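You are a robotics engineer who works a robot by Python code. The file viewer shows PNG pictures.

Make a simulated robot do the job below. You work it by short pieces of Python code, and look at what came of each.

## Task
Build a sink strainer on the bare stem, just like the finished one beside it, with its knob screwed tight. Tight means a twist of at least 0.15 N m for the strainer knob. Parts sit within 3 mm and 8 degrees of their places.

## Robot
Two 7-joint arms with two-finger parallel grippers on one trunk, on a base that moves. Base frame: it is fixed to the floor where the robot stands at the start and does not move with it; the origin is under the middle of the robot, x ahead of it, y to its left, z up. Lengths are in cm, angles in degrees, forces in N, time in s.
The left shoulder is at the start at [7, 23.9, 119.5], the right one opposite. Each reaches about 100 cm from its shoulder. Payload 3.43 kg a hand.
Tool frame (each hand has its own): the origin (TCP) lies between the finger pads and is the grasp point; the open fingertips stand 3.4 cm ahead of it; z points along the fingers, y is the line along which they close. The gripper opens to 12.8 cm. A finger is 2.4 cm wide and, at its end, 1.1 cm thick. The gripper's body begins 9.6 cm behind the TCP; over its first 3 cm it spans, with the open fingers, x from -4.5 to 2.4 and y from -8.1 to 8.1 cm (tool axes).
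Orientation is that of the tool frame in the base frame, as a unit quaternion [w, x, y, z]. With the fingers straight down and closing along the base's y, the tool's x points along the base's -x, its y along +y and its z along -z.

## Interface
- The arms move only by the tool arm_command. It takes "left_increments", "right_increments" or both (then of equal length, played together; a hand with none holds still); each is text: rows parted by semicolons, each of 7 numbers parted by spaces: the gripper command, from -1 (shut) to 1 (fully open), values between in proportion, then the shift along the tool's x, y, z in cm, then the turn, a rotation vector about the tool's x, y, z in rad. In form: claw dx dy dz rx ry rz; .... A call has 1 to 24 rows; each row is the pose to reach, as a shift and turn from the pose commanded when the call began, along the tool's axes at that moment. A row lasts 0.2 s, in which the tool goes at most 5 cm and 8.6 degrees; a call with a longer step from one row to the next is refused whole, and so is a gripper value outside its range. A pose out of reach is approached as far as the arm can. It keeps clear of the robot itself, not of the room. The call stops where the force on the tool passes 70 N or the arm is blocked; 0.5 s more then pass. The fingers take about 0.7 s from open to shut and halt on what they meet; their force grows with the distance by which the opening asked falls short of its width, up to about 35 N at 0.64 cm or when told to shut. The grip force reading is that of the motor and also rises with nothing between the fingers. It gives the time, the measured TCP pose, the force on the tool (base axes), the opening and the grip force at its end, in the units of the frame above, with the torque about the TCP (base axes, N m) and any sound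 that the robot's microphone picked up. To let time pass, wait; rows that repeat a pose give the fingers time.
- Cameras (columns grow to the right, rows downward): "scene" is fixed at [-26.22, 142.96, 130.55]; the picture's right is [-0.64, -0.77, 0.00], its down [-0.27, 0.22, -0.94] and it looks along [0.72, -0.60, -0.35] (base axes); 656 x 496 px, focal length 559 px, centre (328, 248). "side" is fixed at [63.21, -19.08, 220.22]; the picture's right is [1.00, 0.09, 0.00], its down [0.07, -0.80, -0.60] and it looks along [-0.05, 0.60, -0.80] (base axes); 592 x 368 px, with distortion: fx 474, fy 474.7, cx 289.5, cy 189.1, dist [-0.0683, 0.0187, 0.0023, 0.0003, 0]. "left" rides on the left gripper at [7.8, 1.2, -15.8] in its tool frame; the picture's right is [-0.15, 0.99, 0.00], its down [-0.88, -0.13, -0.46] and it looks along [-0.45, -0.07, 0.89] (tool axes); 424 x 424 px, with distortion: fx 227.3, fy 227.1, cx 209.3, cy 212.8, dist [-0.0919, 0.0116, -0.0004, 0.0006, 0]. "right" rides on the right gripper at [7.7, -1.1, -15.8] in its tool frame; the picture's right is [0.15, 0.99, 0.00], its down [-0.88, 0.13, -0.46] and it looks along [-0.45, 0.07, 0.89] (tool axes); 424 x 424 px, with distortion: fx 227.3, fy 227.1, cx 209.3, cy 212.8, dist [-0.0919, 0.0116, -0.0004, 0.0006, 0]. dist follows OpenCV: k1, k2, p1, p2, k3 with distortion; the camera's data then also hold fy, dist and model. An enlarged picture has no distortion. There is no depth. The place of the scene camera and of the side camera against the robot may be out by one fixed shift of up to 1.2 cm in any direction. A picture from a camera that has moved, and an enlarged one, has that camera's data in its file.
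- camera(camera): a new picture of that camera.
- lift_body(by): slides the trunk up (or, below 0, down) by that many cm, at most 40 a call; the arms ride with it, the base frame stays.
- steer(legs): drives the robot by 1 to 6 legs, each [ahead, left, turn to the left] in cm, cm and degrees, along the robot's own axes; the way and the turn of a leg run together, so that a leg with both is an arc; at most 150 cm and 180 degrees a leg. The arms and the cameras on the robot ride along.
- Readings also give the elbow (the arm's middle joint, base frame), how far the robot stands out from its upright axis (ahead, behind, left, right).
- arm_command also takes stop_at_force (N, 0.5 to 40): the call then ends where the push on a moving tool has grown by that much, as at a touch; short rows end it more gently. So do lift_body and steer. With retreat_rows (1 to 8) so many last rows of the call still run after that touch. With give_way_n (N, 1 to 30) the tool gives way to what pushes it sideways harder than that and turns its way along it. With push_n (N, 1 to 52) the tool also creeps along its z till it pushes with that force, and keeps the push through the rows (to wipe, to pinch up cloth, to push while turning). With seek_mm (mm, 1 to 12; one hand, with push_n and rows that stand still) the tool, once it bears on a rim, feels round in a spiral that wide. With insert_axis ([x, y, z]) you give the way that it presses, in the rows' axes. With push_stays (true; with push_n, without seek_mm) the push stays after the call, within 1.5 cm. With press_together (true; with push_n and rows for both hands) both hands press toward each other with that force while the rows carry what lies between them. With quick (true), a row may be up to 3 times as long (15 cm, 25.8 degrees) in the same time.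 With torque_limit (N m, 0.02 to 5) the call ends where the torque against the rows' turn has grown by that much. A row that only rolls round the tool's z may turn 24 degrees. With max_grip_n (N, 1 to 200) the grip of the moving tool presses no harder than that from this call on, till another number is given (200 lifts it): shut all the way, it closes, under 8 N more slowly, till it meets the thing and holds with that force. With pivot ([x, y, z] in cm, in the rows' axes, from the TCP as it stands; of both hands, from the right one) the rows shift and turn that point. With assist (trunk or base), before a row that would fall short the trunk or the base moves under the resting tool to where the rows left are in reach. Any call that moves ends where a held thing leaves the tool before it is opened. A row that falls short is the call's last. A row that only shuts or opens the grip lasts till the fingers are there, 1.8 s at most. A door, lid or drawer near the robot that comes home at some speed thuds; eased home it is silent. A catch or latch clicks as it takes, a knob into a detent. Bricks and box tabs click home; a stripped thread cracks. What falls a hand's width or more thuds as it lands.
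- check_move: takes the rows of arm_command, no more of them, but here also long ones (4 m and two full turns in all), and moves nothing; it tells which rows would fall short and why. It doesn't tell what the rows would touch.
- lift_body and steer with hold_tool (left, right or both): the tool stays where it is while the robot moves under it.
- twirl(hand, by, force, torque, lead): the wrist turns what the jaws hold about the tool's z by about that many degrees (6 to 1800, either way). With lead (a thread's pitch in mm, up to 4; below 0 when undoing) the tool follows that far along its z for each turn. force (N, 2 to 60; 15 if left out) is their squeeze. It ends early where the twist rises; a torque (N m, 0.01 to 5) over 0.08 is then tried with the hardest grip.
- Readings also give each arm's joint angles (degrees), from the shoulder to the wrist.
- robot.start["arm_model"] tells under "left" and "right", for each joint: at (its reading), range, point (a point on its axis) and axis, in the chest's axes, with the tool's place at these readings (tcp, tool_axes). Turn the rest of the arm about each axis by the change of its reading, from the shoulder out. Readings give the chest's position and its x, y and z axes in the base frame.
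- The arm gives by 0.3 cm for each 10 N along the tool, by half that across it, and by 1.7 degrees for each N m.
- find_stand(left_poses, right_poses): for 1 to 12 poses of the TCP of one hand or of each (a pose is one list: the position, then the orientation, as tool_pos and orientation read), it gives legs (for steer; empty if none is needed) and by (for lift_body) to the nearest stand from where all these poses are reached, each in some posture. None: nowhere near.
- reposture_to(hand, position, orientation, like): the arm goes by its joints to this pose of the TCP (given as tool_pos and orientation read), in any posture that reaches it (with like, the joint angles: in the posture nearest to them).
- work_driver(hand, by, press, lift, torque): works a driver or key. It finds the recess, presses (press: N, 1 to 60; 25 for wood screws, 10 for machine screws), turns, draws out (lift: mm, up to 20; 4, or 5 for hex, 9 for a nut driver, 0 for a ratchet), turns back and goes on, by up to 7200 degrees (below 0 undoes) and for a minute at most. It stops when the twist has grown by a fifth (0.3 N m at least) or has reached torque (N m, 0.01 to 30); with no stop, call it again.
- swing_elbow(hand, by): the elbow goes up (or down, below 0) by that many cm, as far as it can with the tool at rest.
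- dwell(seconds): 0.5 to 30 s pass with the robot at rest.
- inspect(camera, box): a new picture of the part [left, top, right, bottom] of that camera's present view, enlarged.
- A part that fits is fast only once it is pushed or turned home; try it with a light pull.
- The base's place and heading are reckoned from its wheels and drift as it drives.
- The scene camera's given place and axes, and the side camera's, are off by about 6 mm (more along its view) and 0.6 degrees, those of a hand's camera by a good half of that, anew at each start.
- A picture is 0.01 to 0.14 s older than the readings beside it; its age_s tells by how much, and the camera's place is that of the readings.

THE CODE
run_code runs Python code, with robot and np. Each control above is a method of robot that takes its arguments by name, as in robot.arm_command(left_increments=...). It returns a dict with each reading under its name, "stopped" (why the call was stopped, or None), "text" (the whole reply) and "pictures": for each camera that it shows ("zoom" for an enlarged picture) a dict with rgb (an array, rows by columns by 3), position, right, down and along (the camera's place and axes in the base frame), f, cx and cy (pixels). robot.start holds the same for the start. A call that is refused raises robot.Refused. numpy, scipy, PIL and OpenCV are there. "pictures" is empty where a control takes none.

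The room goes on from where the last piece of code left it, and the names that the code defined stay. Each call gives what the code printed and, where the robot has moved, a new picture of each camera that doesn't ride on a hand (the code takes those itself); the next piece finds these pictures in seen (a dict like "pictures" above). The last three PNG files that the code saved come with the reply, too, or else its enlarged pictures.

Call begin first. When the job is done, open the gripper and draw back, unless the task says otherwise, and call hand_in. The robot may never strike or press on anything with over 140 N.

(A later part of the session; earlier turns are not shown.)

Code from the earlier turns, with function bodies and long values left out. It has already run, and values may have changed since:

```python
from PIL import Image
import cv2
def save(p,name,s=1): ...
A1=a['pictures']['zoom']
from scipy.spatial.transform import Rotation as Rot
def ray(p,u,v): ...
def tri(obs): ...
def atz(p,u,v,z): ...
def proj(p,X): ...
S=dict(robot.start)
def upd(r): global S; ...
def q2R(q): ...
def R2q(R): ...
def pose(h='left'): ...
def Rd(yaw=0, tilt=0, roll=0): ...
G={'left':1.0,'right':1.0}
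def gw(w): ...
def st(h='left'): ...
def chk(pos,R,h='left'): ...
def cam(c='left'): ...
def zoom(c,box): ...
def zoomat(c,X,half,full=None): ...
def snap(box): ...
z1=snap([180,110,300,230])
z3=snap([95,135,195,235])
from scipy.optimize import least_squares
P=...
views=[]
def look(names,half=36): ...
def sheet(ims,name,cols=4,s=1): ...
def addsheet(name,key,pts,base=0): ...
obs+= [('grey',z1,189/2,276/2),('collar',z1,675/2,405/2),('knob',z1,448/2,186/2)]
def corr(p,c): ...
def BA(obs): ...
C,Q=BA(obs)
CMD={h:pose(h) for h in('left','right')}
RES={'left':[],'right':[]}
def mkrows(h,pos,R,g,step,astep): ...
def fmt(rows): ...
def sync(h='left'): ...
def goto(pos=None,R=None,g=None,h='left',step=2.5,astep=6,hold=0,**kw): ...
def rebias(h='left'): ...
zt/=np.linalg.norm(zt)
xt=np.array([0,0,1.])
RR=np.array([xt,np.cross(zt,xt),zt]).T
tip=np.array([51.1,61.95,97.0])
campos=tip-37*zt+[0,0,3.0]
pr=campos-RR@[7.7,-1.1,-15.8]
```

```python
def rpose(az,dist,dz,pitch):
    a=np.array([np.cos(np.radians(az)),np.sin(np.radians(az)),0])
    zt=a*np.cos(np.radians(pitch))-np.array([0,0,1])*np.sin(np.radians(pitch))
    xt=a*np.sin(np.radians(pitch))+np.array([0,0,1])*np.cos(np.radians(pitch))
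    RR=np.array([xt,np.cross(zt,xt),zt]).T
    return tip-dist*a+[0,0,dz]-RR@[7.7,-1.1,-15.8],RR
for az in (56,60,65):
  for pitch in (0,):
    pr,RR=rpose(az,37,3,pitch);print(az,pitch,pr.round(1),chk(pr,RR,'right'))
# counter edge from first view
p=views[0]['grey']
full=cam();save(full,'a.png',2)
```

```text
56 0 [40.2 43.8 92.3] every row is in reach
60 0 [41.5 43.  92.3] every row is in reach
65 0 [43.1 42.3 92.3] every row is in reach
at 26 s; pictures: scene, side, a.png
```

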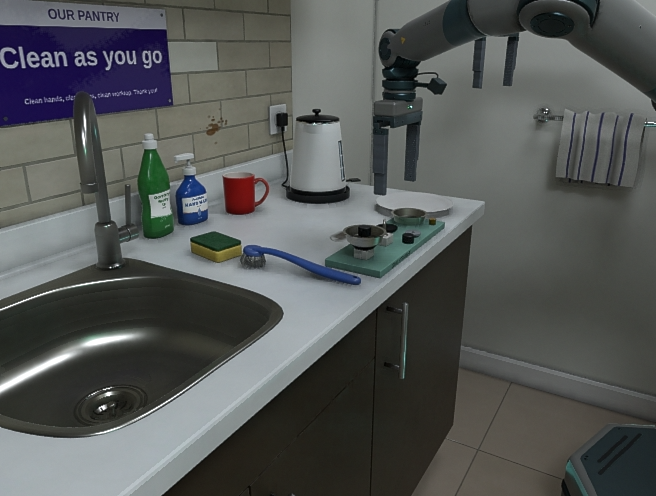

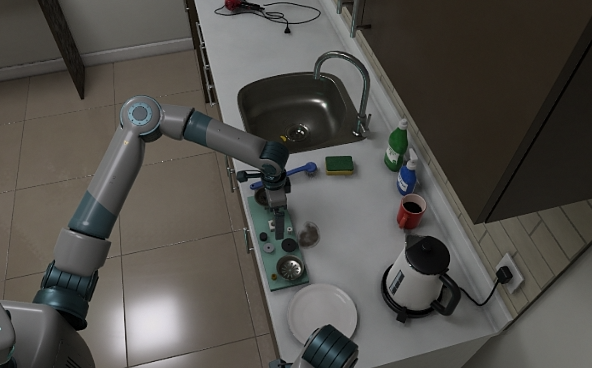

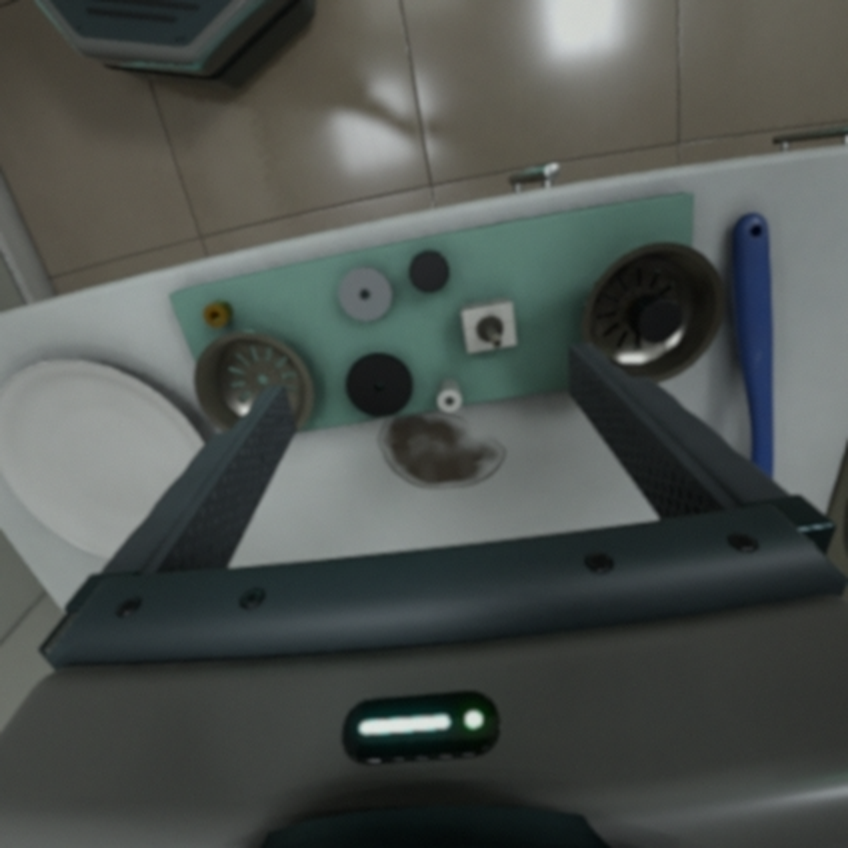

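```python
pr,RR=rpose(57,38,3.5,0);print(pr)
mid=np.array([42,32,106.])
print(chk(mid,RR,'right'))
goto(mid,RR,g=-1,h='right',step=3,astep=7);st('right');print(S['right_elbow'])
print(chk(pr,RR,'right'))
goto(pr,RR,h='right',step=1.5);st('right');print(S['right_elbow'])
RF=cam('right');save(RF,'a.png',2)
z=zoomat('right',tip+[-1,3,-1],40,RF);save(z,'b.png',2)
```

```text
[39.93155105 42.73241045 92.8       ]
every row is in reach
right pos [ 41.83  31.91 106.14] z [0.548 0.836 0.004] yaw 73.4 F [-0.5, -0.3, 0.7] T [-0.02, -0.01, 0.02] w 0.0 gf 27.1 J [85.3, -9.4, -110.0, 121.4, -18.0, -77.0, -75.7] stop None
[48.41, -13.62, 114.87]
every row is in reach
right pos [39.82 42.63 92.97] z [0.548 0.836 0.005] yaw 91.8 F [0.3, -0.3, -1.0] T [0.02, -0.01, 0.0] w 0.0 gf 26.5 J [59.9, -18.3, -110.3, 94.9, -33.1, -63.6, -82.6] stop None
[40.92, -7.38, 98.43]
at 35 s; pictures: scene, side, a.png, b.png
```

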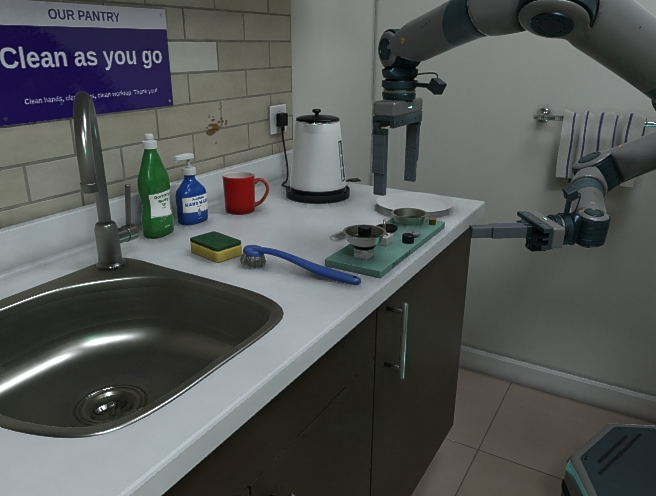

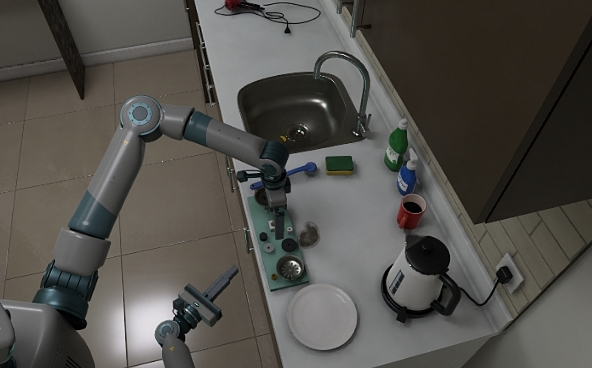

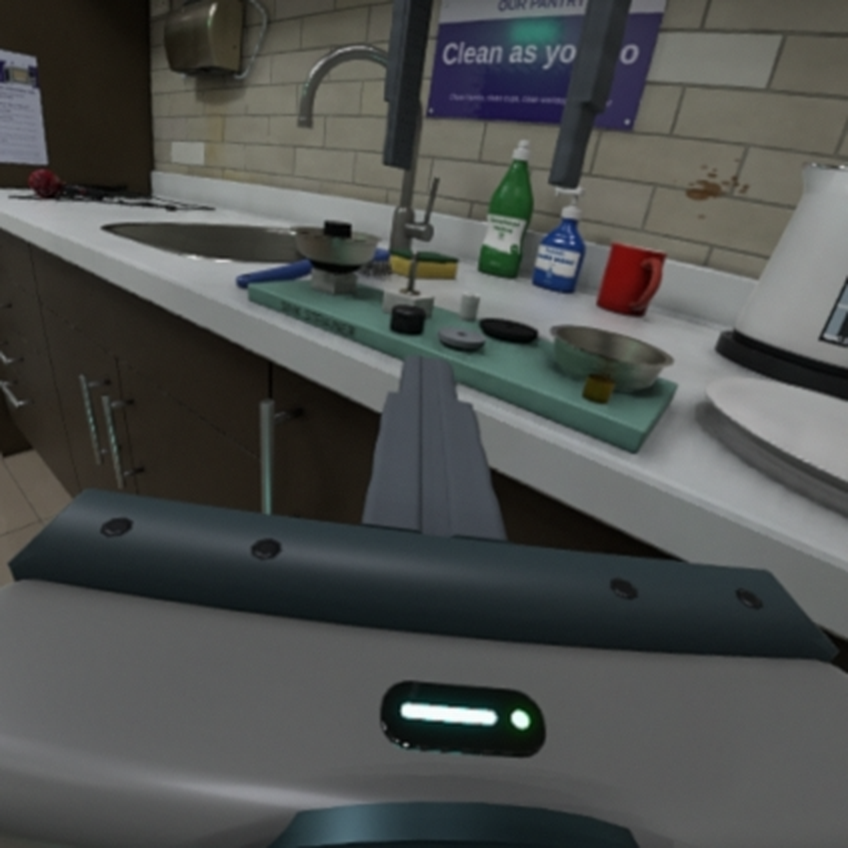

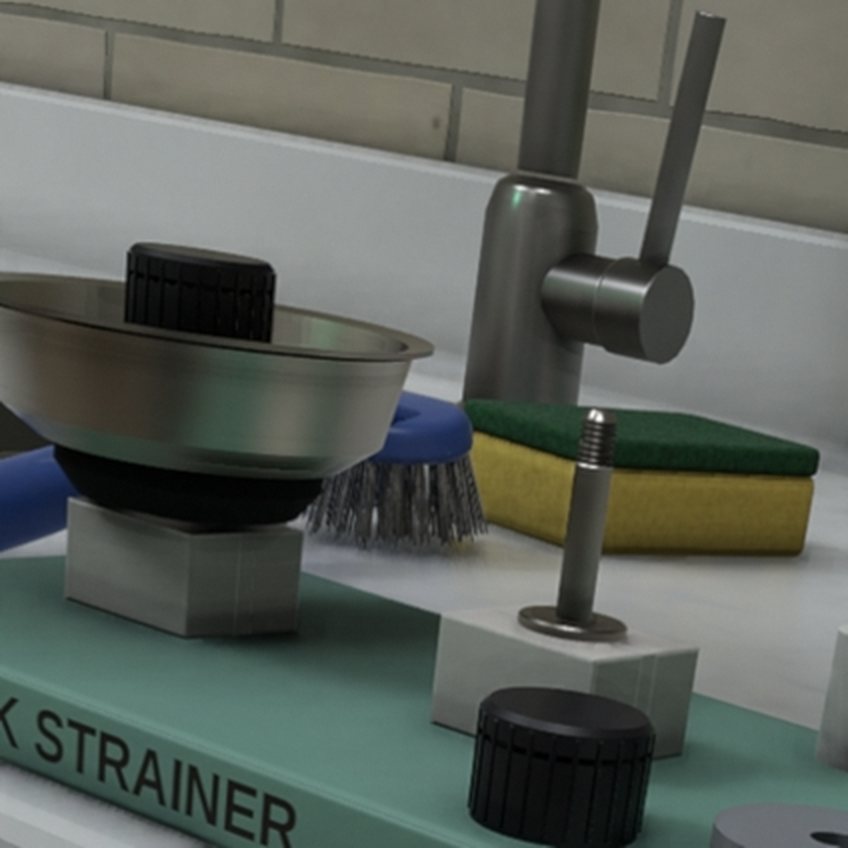

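```python
print(tri([(z,601/2,411/2),(A1,688/1.5,58/1.5)]))
o,d=ray(z,601/2,411/2);t=(tip[:2]-o[:2])@d[:2]/(d[:2]@d[:2]);print('right cam tip',o+t*d)
YAW=17
goto([51.1,61.95,102.6],Rd(YAW),g=-1,step=1.5,hold=4);st()
def level(p,X,W=5.0,H=5.0,px=100):
    # re-render picture p onto the vertical plane through X that faces the camera; px per cm; X at the centre
    X=np.asarray(X,float);a=X-p['position'];a[2]=0;a/=np.linalg.norm(a);r=np.array([a[1],-a[0],0])
    us=(np.arange(int(W*px))+.5)/px-W/2;vs=(np.arange(int(H*px))+.5)/px-H/2
    U,Vv=np.meshgrid(us,vs);pts=X+U[...,None]*r-Vv[...,None]*np.array([0,0,1.])
    uv=proj(p,pts.reshape(-1,3)).reshape(len(vs),len(us),2).astype(np.float32)
    im=cv2.remap(np.ascontiguousarray(p['rgb']).astype(np.uint8),uv[...,0],uv[...,1],cv2.INTER_CUBIC)
    return im,r
def grid(im,px=100,gam=0.7):
    im=(255*(im/255.)**gam).astype(np.uint8).copy();h,w=im.shape[:2]
    for k in range(-10,11):
        x=int(w/2+k*px);y=int(h/2+k*px);L=14 if k else 30
        cv2.line(im,(x,0),(x,L),(255,0,0),1);cv2.line(im,(x,h-L),(x,h),(255,0,0),1)
        cv2.line(im,(0,y),(L,y),(255,0,0),1);cv2.line(im,(w-L,y),(w,y),(255,0,0),1)
    return im
SF=robot.start['pictures']['scene']
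tipS=np.array([50.98,63.09,95.22])
o,d=ray(A1,688/1.5,58/1.5);t=(tip[:2]-o[:2])@d[:2]/(d[:2]@d[:2]);print('scene cam tip',o+t*d)
zs=zoomat('scene',tipS+[0,0,1],30,SF);zr=zoomat('right',tip+[0,0,0],35,RF)
i1,r1=level(zs,tip,7,8);i2,r2=level(zr,tip,7,8);print(r1,r2)
Image.fromarray(np.hstack([grid(i1),grid(i2)])).save('a.png')
zl=zoomat('left',tip,35);save(zl,'b.png',2)
```

```text
(array([51.89, 63.03, 96.08]), [0.85, 0.85])
right cam tip [51.37410114 61.76701184 97.01928374]
left pos [ 51.07  62.14 102.82] z [-0.001 -0.006 -1.   ] yaw 17.1 F [-0.1, -0.2, 0.2] T [-0.01, -0.01, 0.01] w 0.0 gf 26.5 J [-25.1, 115.8, 9.6, 91.8, 114.0, -72.7, 23.1] stop None
scene cam tip [51.94901229 62.77769448 95.13572639]
[-0.72339001 -0.69043964  0.        ] [ 0.83673424 -0.54760917  0.        ]
at 37 s; pictures: scene, side, a.png, b.png
```

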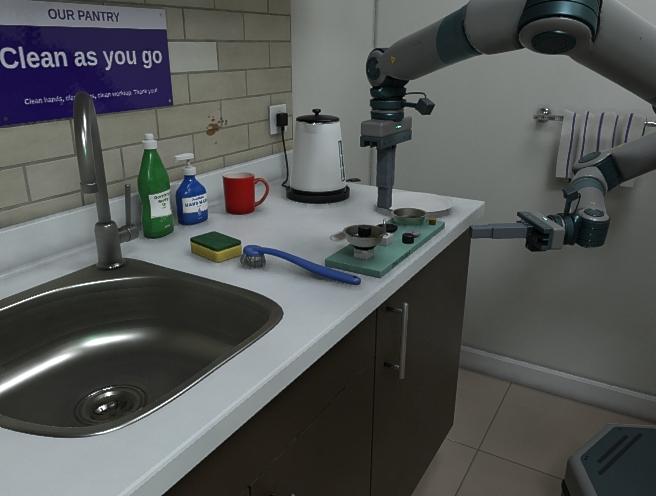

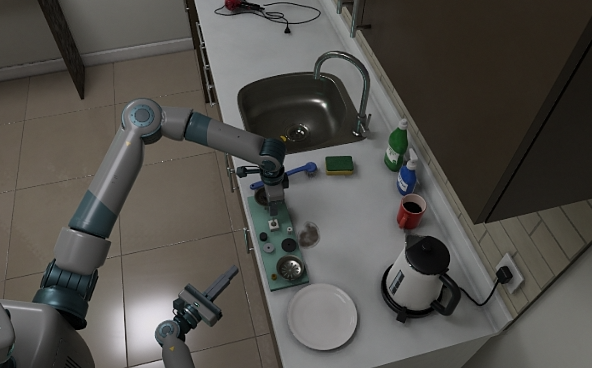

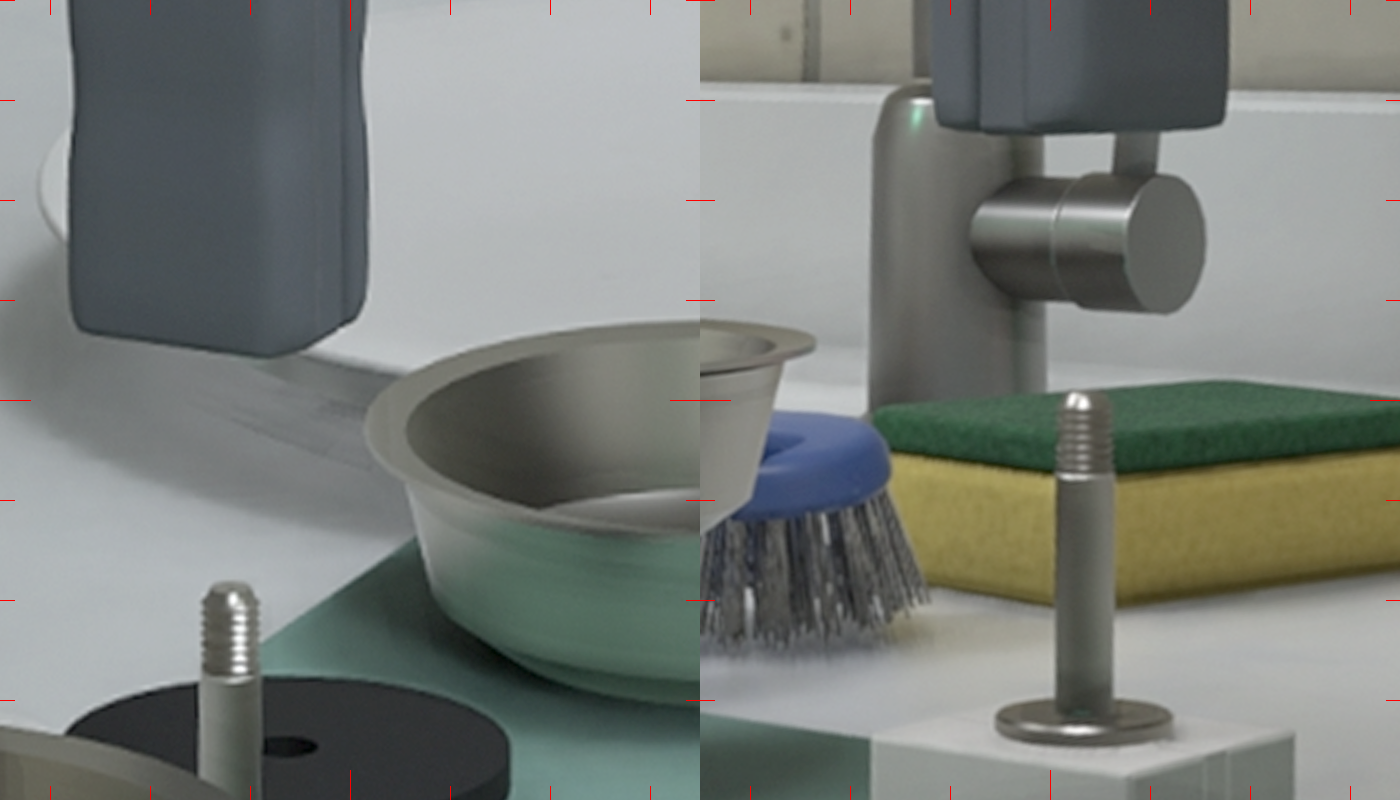

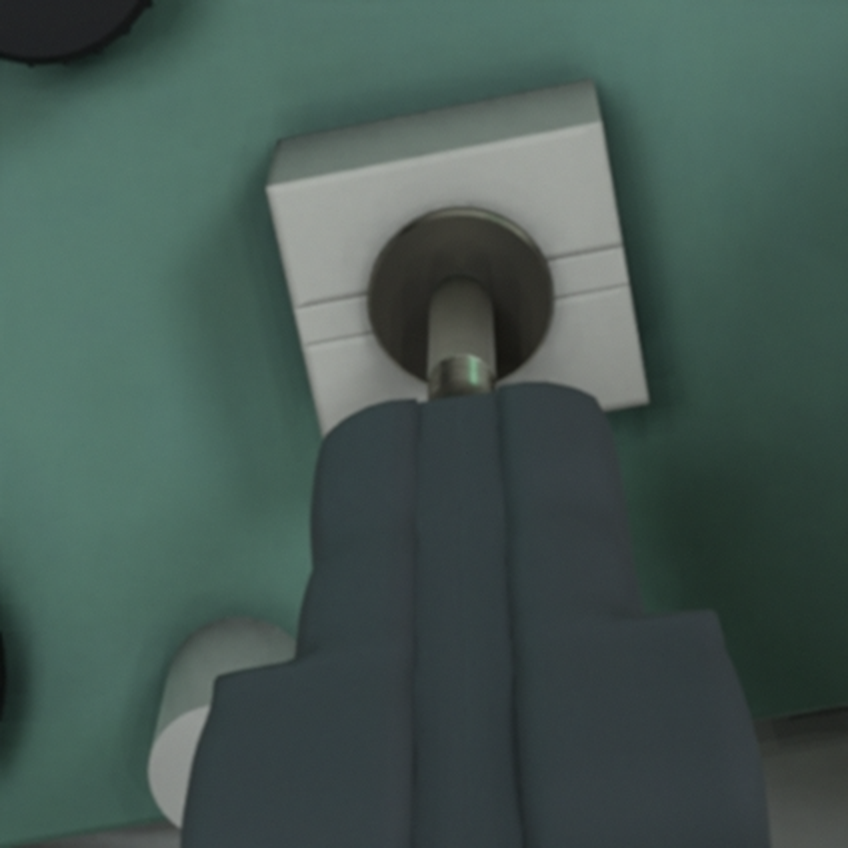

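```python
TIP=np.array([51.07,61.80,96.53])
def shift_for(p,Xseen):
    # shift of the camera so that what was seen at Xseen lies at TIP (sideways to the ray only)
    d=Xseen-p['position'];d/=np.linalg.norm(d);e=TIP-Xseen;return e-d*(e@d)
Xs=tip+r1*(231-350)/100-np.array([0,0,(586-400)/100]);Xr=tip+r2*(1086-1050)/100-np.array([0,0,(393-400)/100])
CAL={'scene':{'position':zs['position']+shift_for(zs,Xs),**{k:zs[k] for k in('right','down','along')}},
     'right':{'position':zr['position']+shift_for(zr,Xr),**{k:zr[k] for k in('right','down','along')}}}
FULL={'scene':{**SF,**CAL['scene']},'right':{**RF,**CAL['right']}}
def zcal(c,X,size):
    p=FULL[c];half=max(size/2*1.25*p['f']/((np.asarray(X)-p['position'])@p['along']),20)
    return {**zoomat(c,X,half,p),**CAL[c]}
LAST={}
def two(X,W=7,H=6,px=100,name='a.png',gam=0.7):
    ims=[]
    for c in('scene','right'):
        zz=zcal(c,X,max(W,H));im,r=level(zz,X,W,H,px);ims.append(grid(im,px,gam));LAST[c]=(im,r,np.array(X,float),px,zz)
    Image.fromarray(np.hstack(ims)).save(name)
def solve2(a,b):
    return np.linalg.solve(np.array([LAST['scene'][1][:2],LAST['right'][1][:2]]),[a,b])
def lcam(p):
    # left picture with its pose from the commanded pose and the mounting correction
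    q=dict(p);P0,Rc=CMD['left']
    q['position']=P0+Rc@np.array([7.77,1.15,-15.8]);al=np.array([-0.4506,-0.066,0.8903]);ri=np.array([-0.1466,0.9892,-0.001])
    q['along']=Rc@al;q['right']=Rc@ri;q['down']=Rc@np.cross(al,ri);return corr(q,C)
def top(X,W=8,px=100,name='b.png',gam=0.7,circ=()):
    X=np.asarray(X,float);f=lcam(cam('left'));half=max(W/2*1.45*f['f']/((X-f['position'])@f['along']),20)
    zz=lcam(zoomat('left',X,half,f))
    us=(np.arange(int(W*px))+.5)/px-W/2;U,Vv=np.meshgrid(us,us)
    pts=X+U[...,None]*np.array([0,1.,0])+Vv[...,None]*np.array([1.,0,0])   # right = +y, down = +x
    uv=proj(zz,pts.reshape(-1,3)).reshape(len(us),len(us),2).astype(np.float32)
    im=cv2.remap(np.ascontiguousarray(zz['rgb']).astype(np.uint8),uv[...,0],uv[...,1],cv2.INTER_CUBIC)
    LAST['top']=(im,X,px,zz);g=grid(im,px,gam);c=int(W*px/2)
    cv2.drawMarker(g,(c,c),(255,0,0),cv2.MARKER_CROSS,14,1)
    for rr in circ: cv2.circle(g,(c,c),int(rr*px),(255,255,0),1)
    Image.fromarray(g).save(name)
two(TIP-[0,0,1],name='c.png')
BK=np.array([56.55,55.5,92.25])
goto([BK[0],BK[1],102.6],Rd(60),g=gw(6.6),hold=2);st()
two(BK,name='a.png');top(BK,W=12,px=70,circ=(2.5,))
```

```text
left pos [ 56.76  55.47 102.67] z [-0.003 -0.002 -1.   ] yaw 60.3 F [0.6, 0.1, -0.8] T [0.01, 0.0, 0.01] w 6.61 gf 0.0 J [-35.3, 128.5, 11.6, 90.3, 124.2, -64.0, 68.6] stop None
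at 40 s; pictures: scene, side, c.png, a.png, b.png
```

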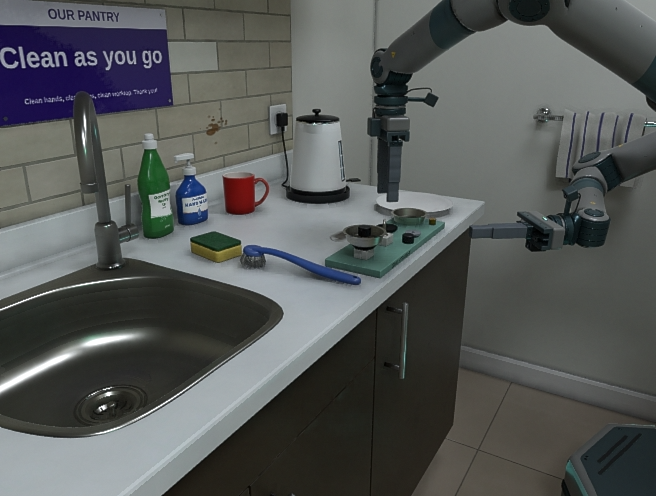

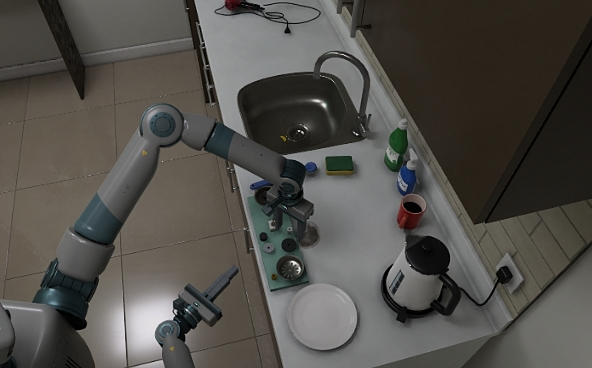

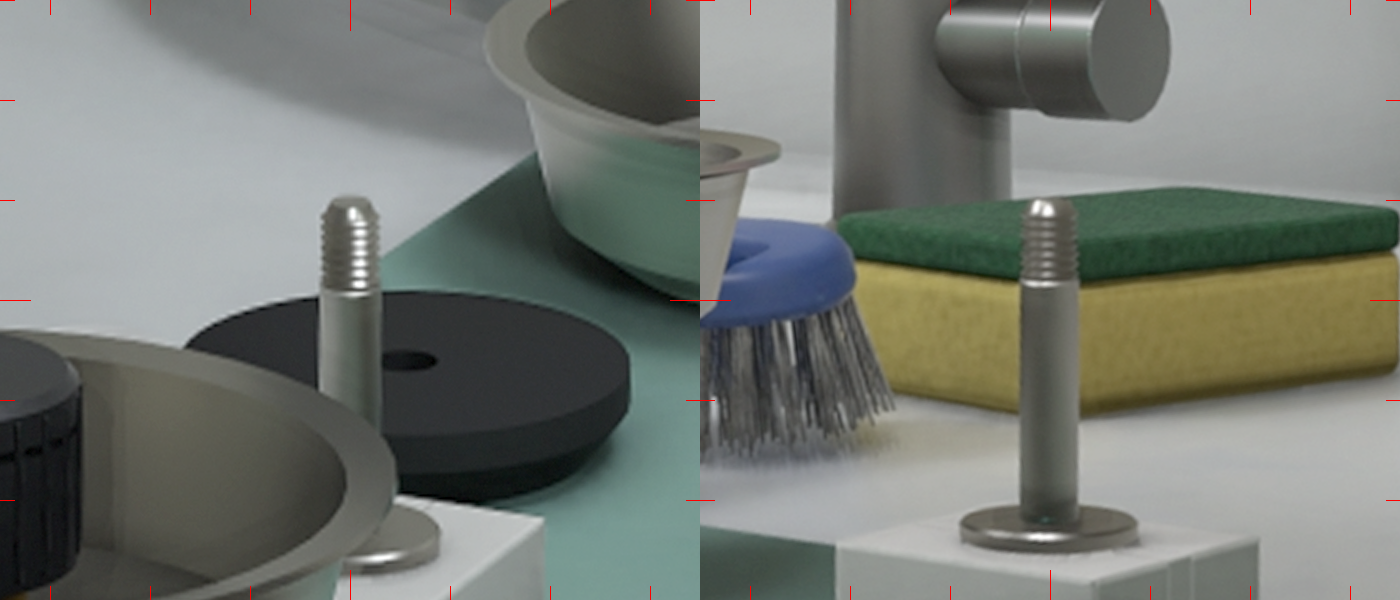

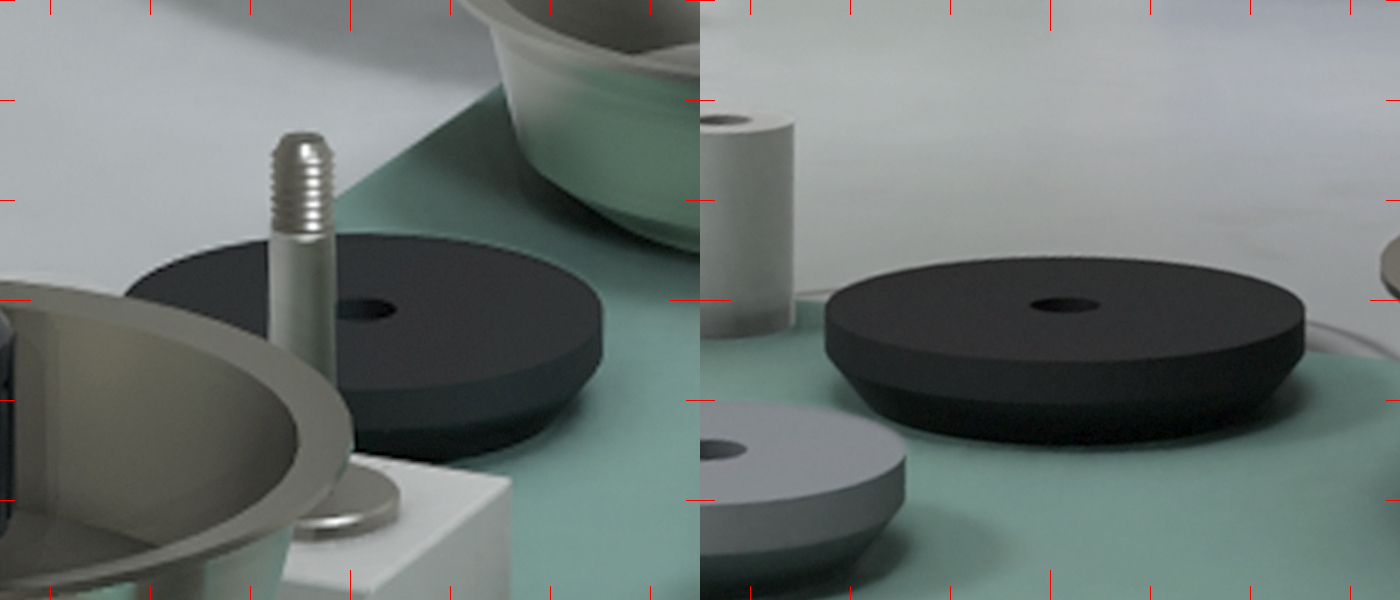

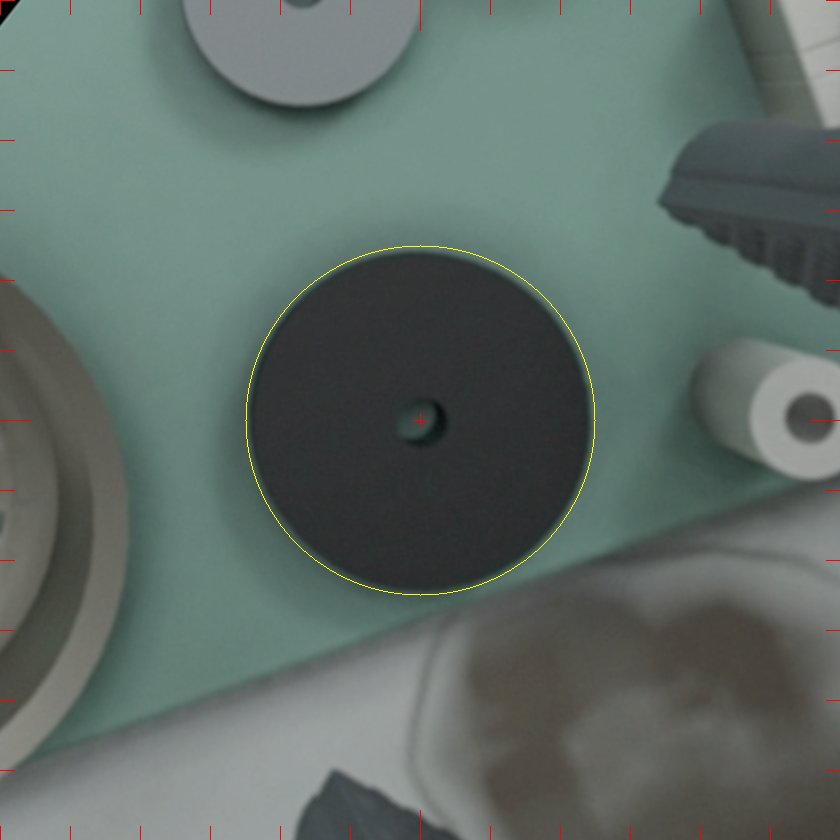

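```python
BK=np.array([56.59,55.35,92.18])
goto([BK[0],BK[1],97.0],g=gw(6.0),step=1.2,hold=1);st()
goto([BK[0],BK[1],94.95],step=0.4,hold=1,stop_at_force=5);st()
two(BK,W=9,H=6,px=80,name='a.png');top(BK,W=9,px=90,circ=(2.4,));rebias()
```

```text
left pos [56.65 55.41 97.06] z [ 0.001 -0.006 -1.   ] yaw 60.3 F [0.5, 0.5, -0.5] T [-0.01, 0.0, -0.02] w 6.01 gf 0.1 J [-40.9, 127.4, 11.8, 91.7, 121.6, -57.5, 70.3] stop None
left pos [56.71 55.44 95.11] z [ 0.002 -0.003 -1.   ] yaw 60.3 F [0.1, 0.3, 1.0] T [0.07, 0.03, 0.02] w 6.01 gf 0.3 J [-43.2, 127.3, 12.0, 91.8, 120.8, -55.5, 70.7] stop None
bias [ 0.09  0.06  0.13 -0.27  0.    0.26] sd [0.08 0.08 0.06 0.1  0.11 0.08] 5
at 43 s; pictures: scene, side, a.png, b.png
```

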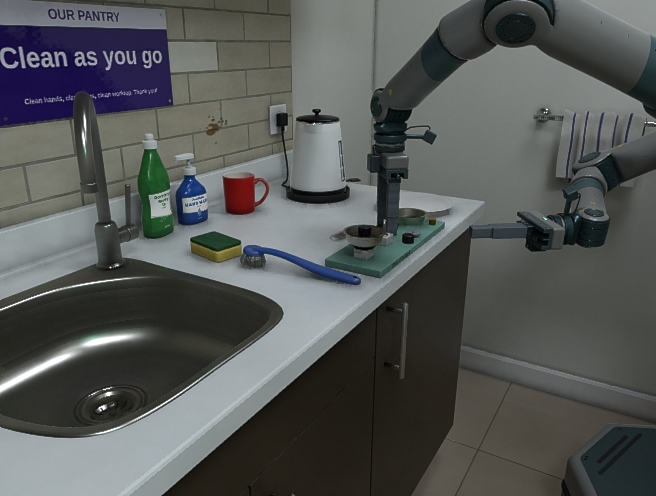

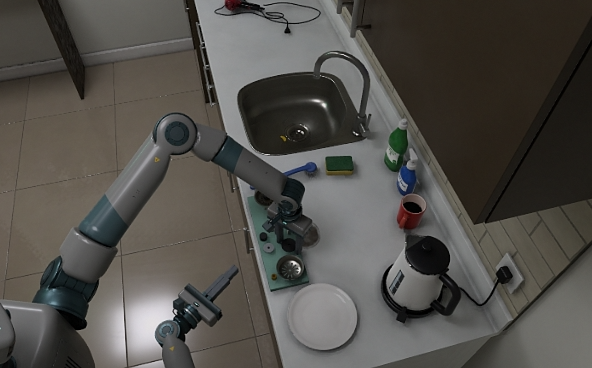

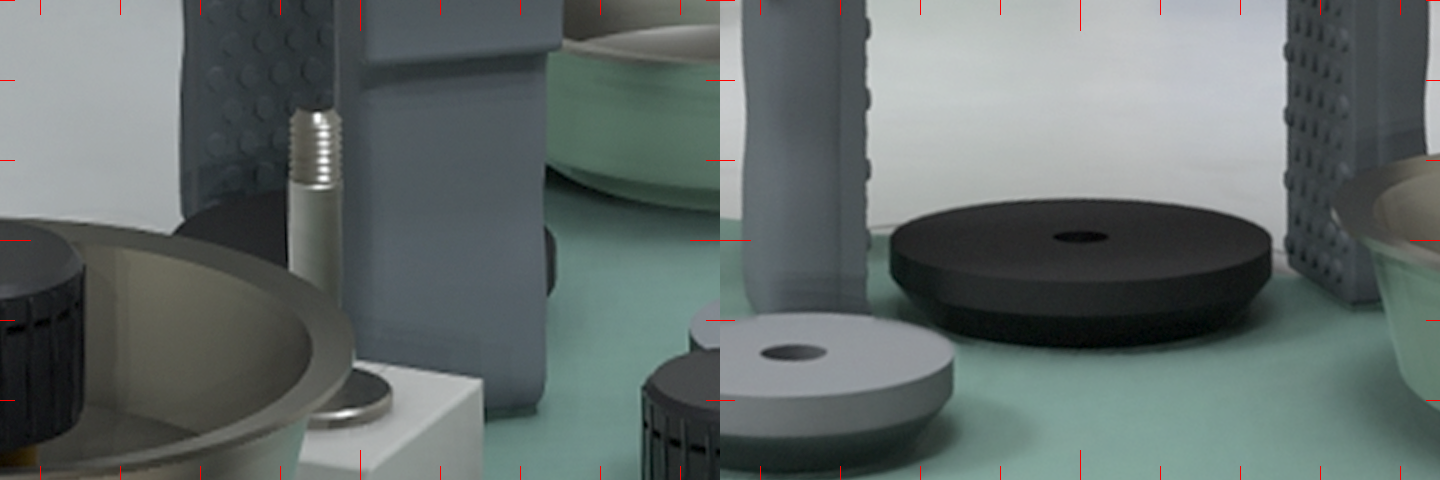

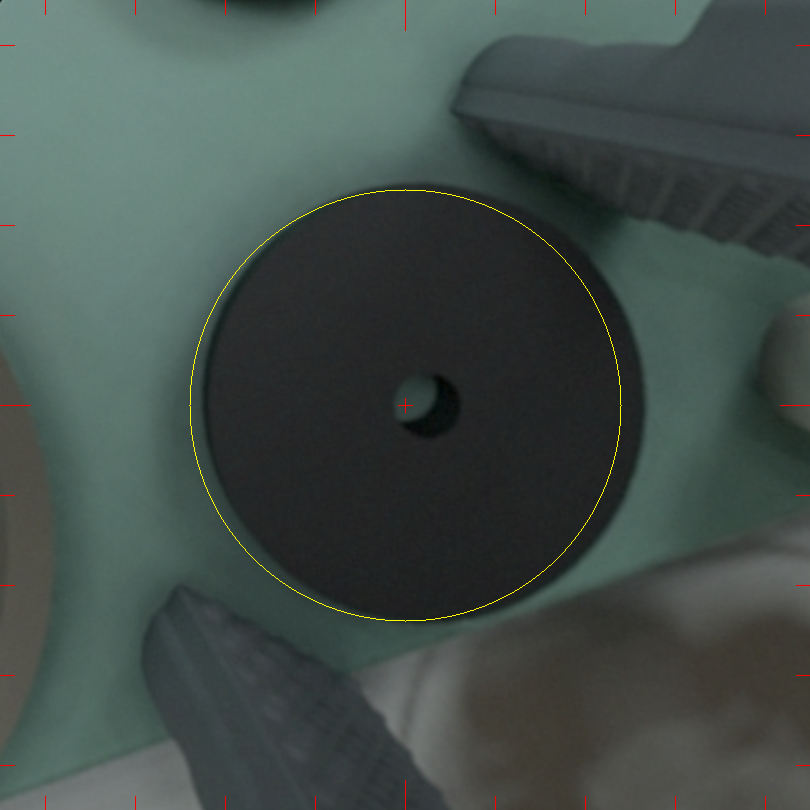

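```python
b=np.array([0.09,0.06,0.13]);TIP=TIP+b;BK=BK+b
for c in CAL: CAL[c]['position']=CAL[c]['position']+b;FULL[c].update(CAL[c])
goto(CMD['left'][0],Rd(60),hold=1)
goto(g=-1,hold=5,max_grip_n=15);st()
zg=CMD['left'][0][2]; held=CMD['left'][0]-BK; print('tcp above top of stopper',held)
goto(CMD['left'][0]+[0,0,1.5],step=0.5);st()
goto([BK[0],BK[1],TIP[2]+0.9+held[2]+1.2],step=1.5);st()
goto([TIP[0],TIP[1],CMD['left'][0][2]],step=1.5,hold=2);st()
two(TIP+[0,0,0.5],W=7,H=6,name='a.png');top([TIP[0],TIP[1],CMD['left'][0][2]-held[2]],W=8,px=100,circ=(2.4,))
```

```text
left pos [56.71 55.42 95.11] z [ 0.003 -0.001 -1.   ] yaw 60.2 F [-0.2, 1.1, 0.1] T [0.03, 0.02, -0.01] w 4.74 gf 13.2 J [-43.2, 127.4, 11.9, 91.9, 120.7, -55.4, 70.9] stop None
tcp above top of stopper [-2.00e-03  4.00e-03  2.77e+00]
left pos [56.73 55.42 96.55] z [ 0.003 -0.001 -1.   ] yaw 60.2 F [0.2, 0.3, -0.4] T [0.01, 0.01, 0.03] w 4.74 gf 13.3 J [-41.2, 128.1, 10.8, 91.8, 122.2, -56.3, 70.0] stop None
left pos [ 56.69  55.32 101.52] z [ 0.003 -0.001 -1.   ] yaw 60.2 F [0.1, 0.1, 0.1] T [0.01, 0.0, 0.0] w 4.74 gf 13.3 J [-35.8, 128.4, 11.0, 91.4, 123.7, -61.9, 69.3] stop None
left pos [ 51.23  61.92 101.39] z [-0.003  0.001 -1.   ] yaw 60.0 F [-0.8, 0.6, 0.1] T [-0.03, -0.01, -0.02] w 4.74 gf 12.9 J [-25.6, 120.4, 3.0, 92.4, 118.6, -65.8, 64.2] stop None
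at 49 s; pictures: scene, side, a.png, b.png
```

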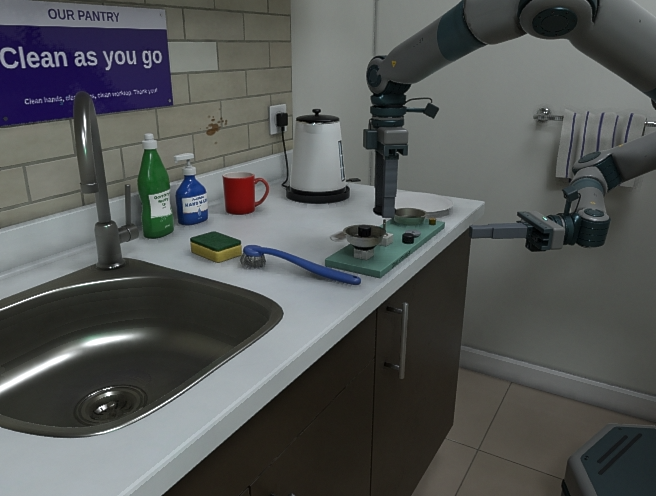

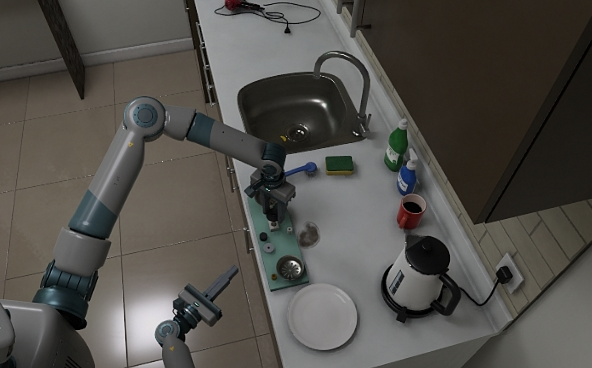

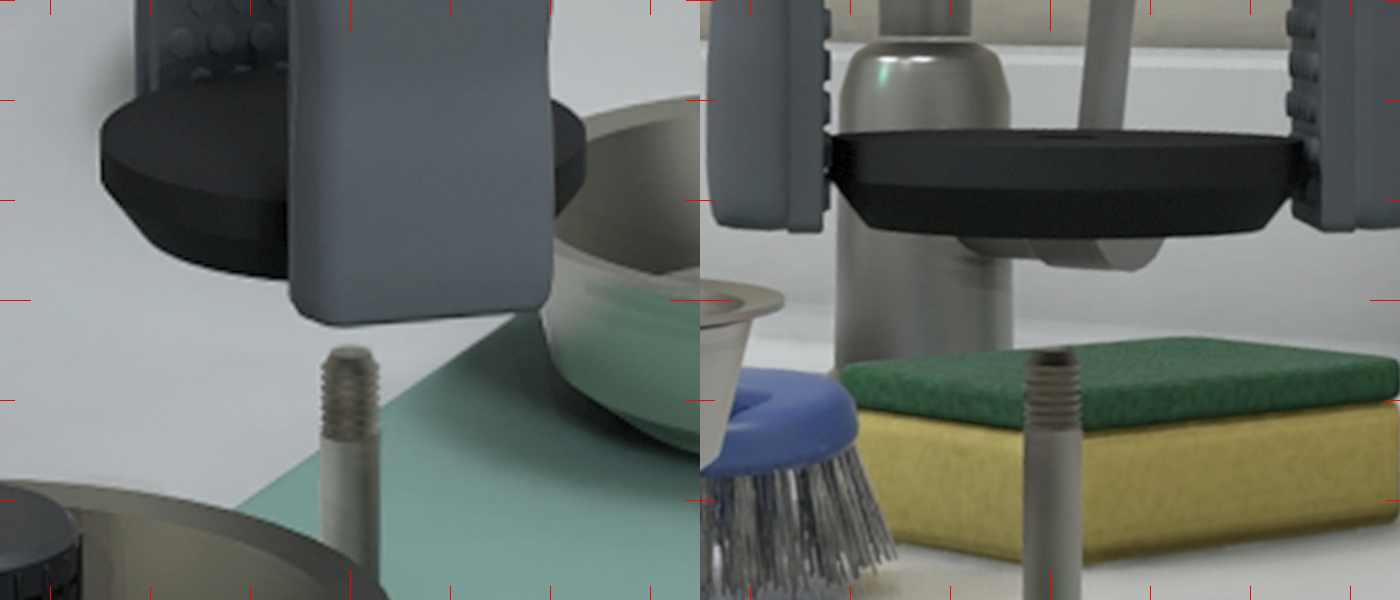

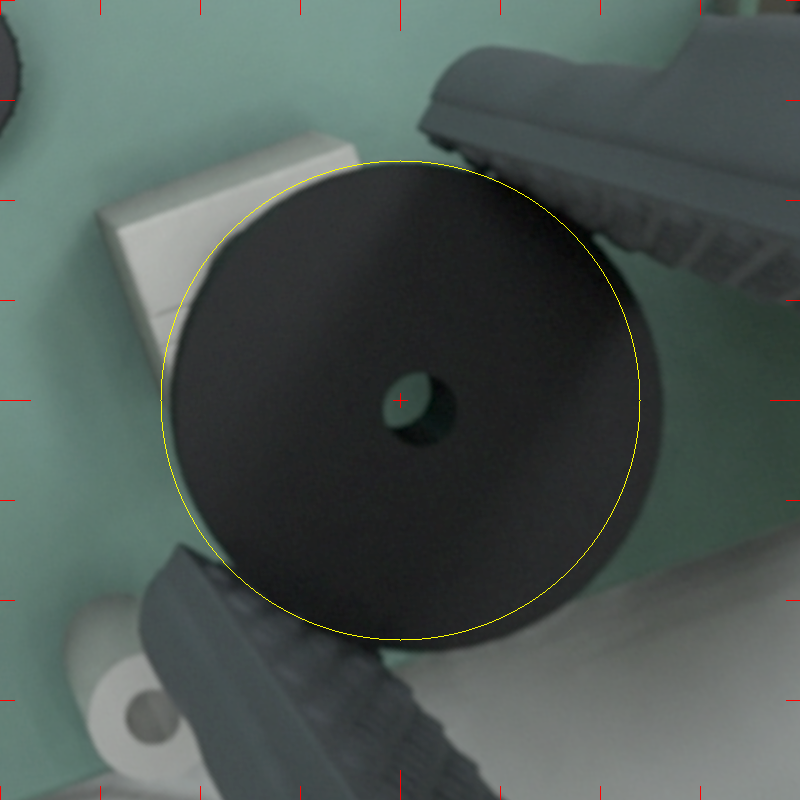

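```python
def nudge(a,b,dz=0,**kw):
    d=solve2(a,b);return goto(CMD['left'][0]+[d[0],d[1],dz],step=kw.pop('step',0.4),hold=kw.pop('hold',2),**kw)
nudge(0.07,-0.13,-0.9);st()
two(TIP+[0,0,0.0],W=7,H=5,name='a.png')
```

```text
left pos [ 51.08  61.86 100.44] z [-0.003  0.001 -1.   ] yaw 60.0 F [1.4, 0.3, -0.1] T [0.04, -0.03, 0.01] w 4.74 gf 13.2 J [-26.3, 120.0, 2.9, 92.8, 117.9, -64.9, 64.6] stop None
at 50 s; pictures: scene, side, a.png
```

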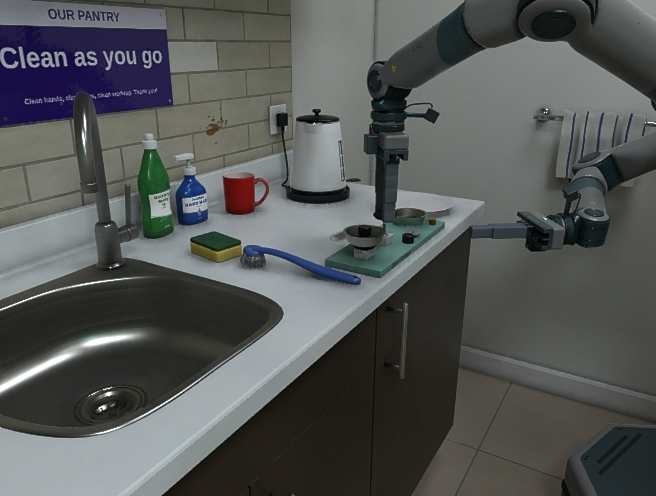

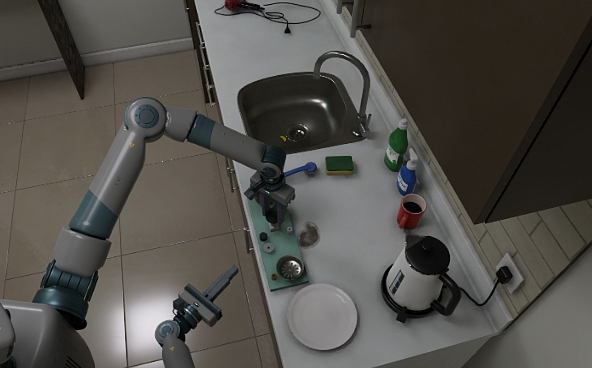

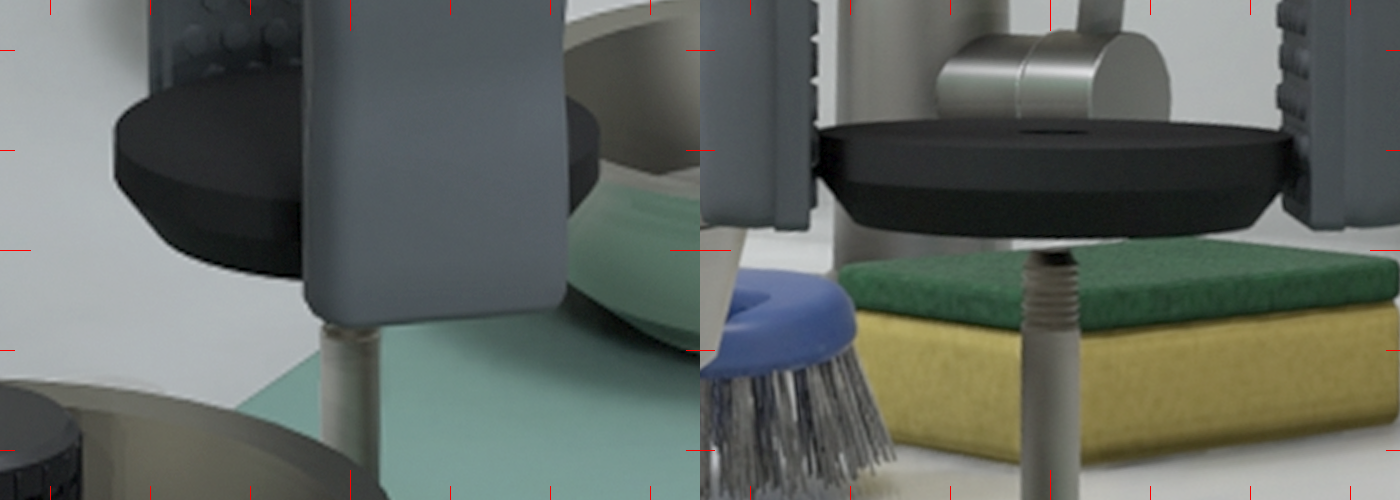

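```python
nudge(-0.05,-0.04,0,hold=1)
p0=CMD['left'][0].copy();print(p0)
goto(p0-[0,0,1.3],step=0.1,stop_at_force=4);st()
two(TIP-[0,0,1.0],W=7,H=6,name='a.png')
```

```text
[ 51.02732465  61.9674325  100.63      ]
left pos [51.04 62.01 99.29] z [-0.004  0.002 -1.   ] yaw 60.0 F [-1.0, -0.5, -0.4] T [-0.06, 0.01, 0.02] w 4.74 gf 12.9 J [-27.4, 119.6, 2.9, 93.1, 117.2, -63.6, 65.0] stop None
at 54 s; pictures: scene, side, a.png
```

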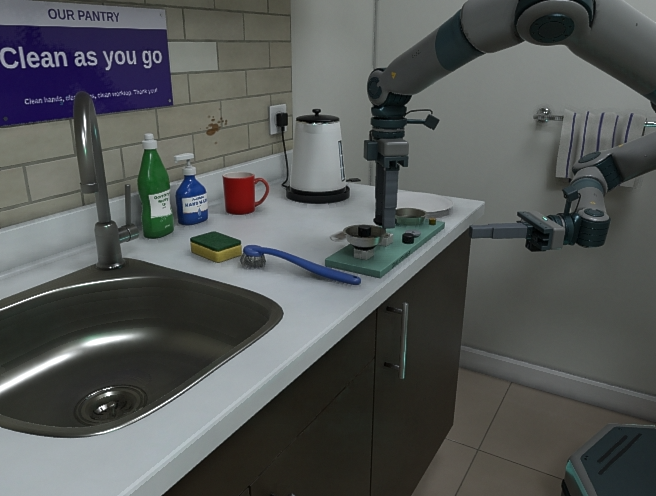

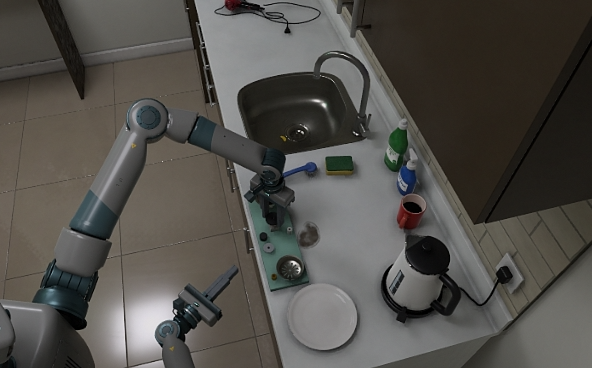

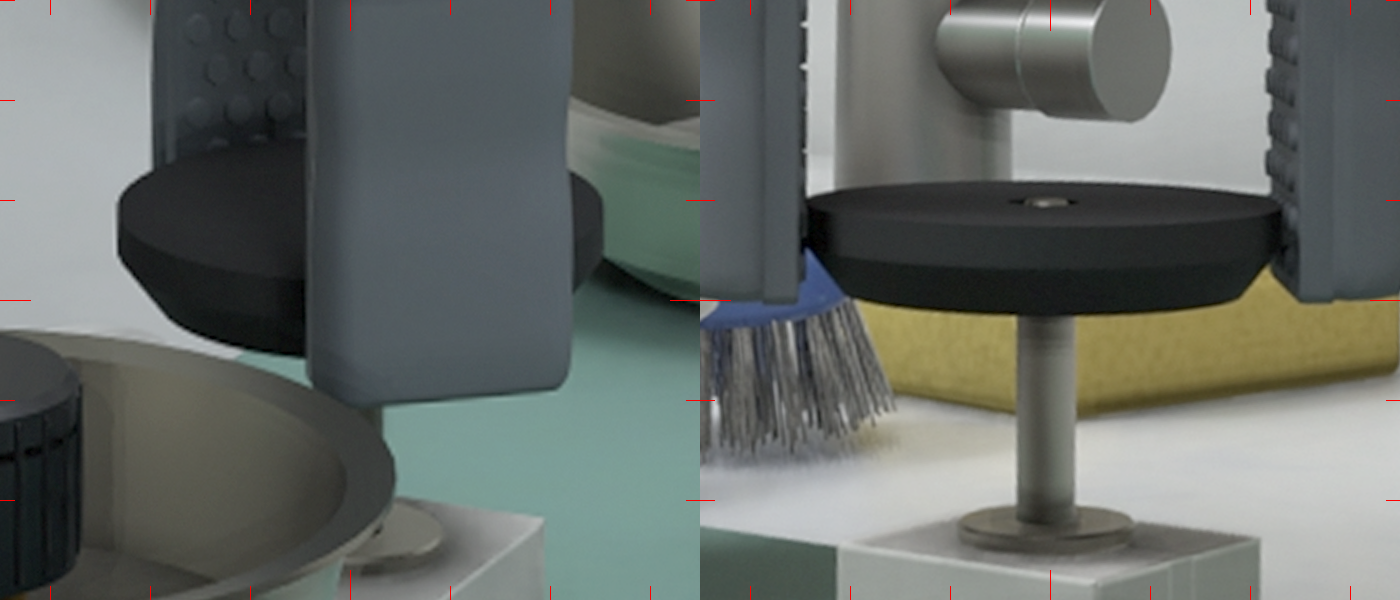

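```python
nudge(-0.07,0.05,0,hold=0)
goto(CMD['left'][0]-[0,0,2.1],step=0.15,stop_at_force=4);st()
two(TIP-[0,0,2.0],W=7,H=6,name='a.png')
```

```text
left pos [51.16 61.91 97.07] z [-0.003  0.001 -1.   ] yaw 60.0 F [-0.3, 0.2, 0.4] T [-0.02, -0.05, 0.0] w 4.74 gf 13.1 J [-30.1, 119.0, 3.5, 93.0, 116.4, -61.6, 65.2] stop None
at 58 s; pictures: scene, side, a.png
```

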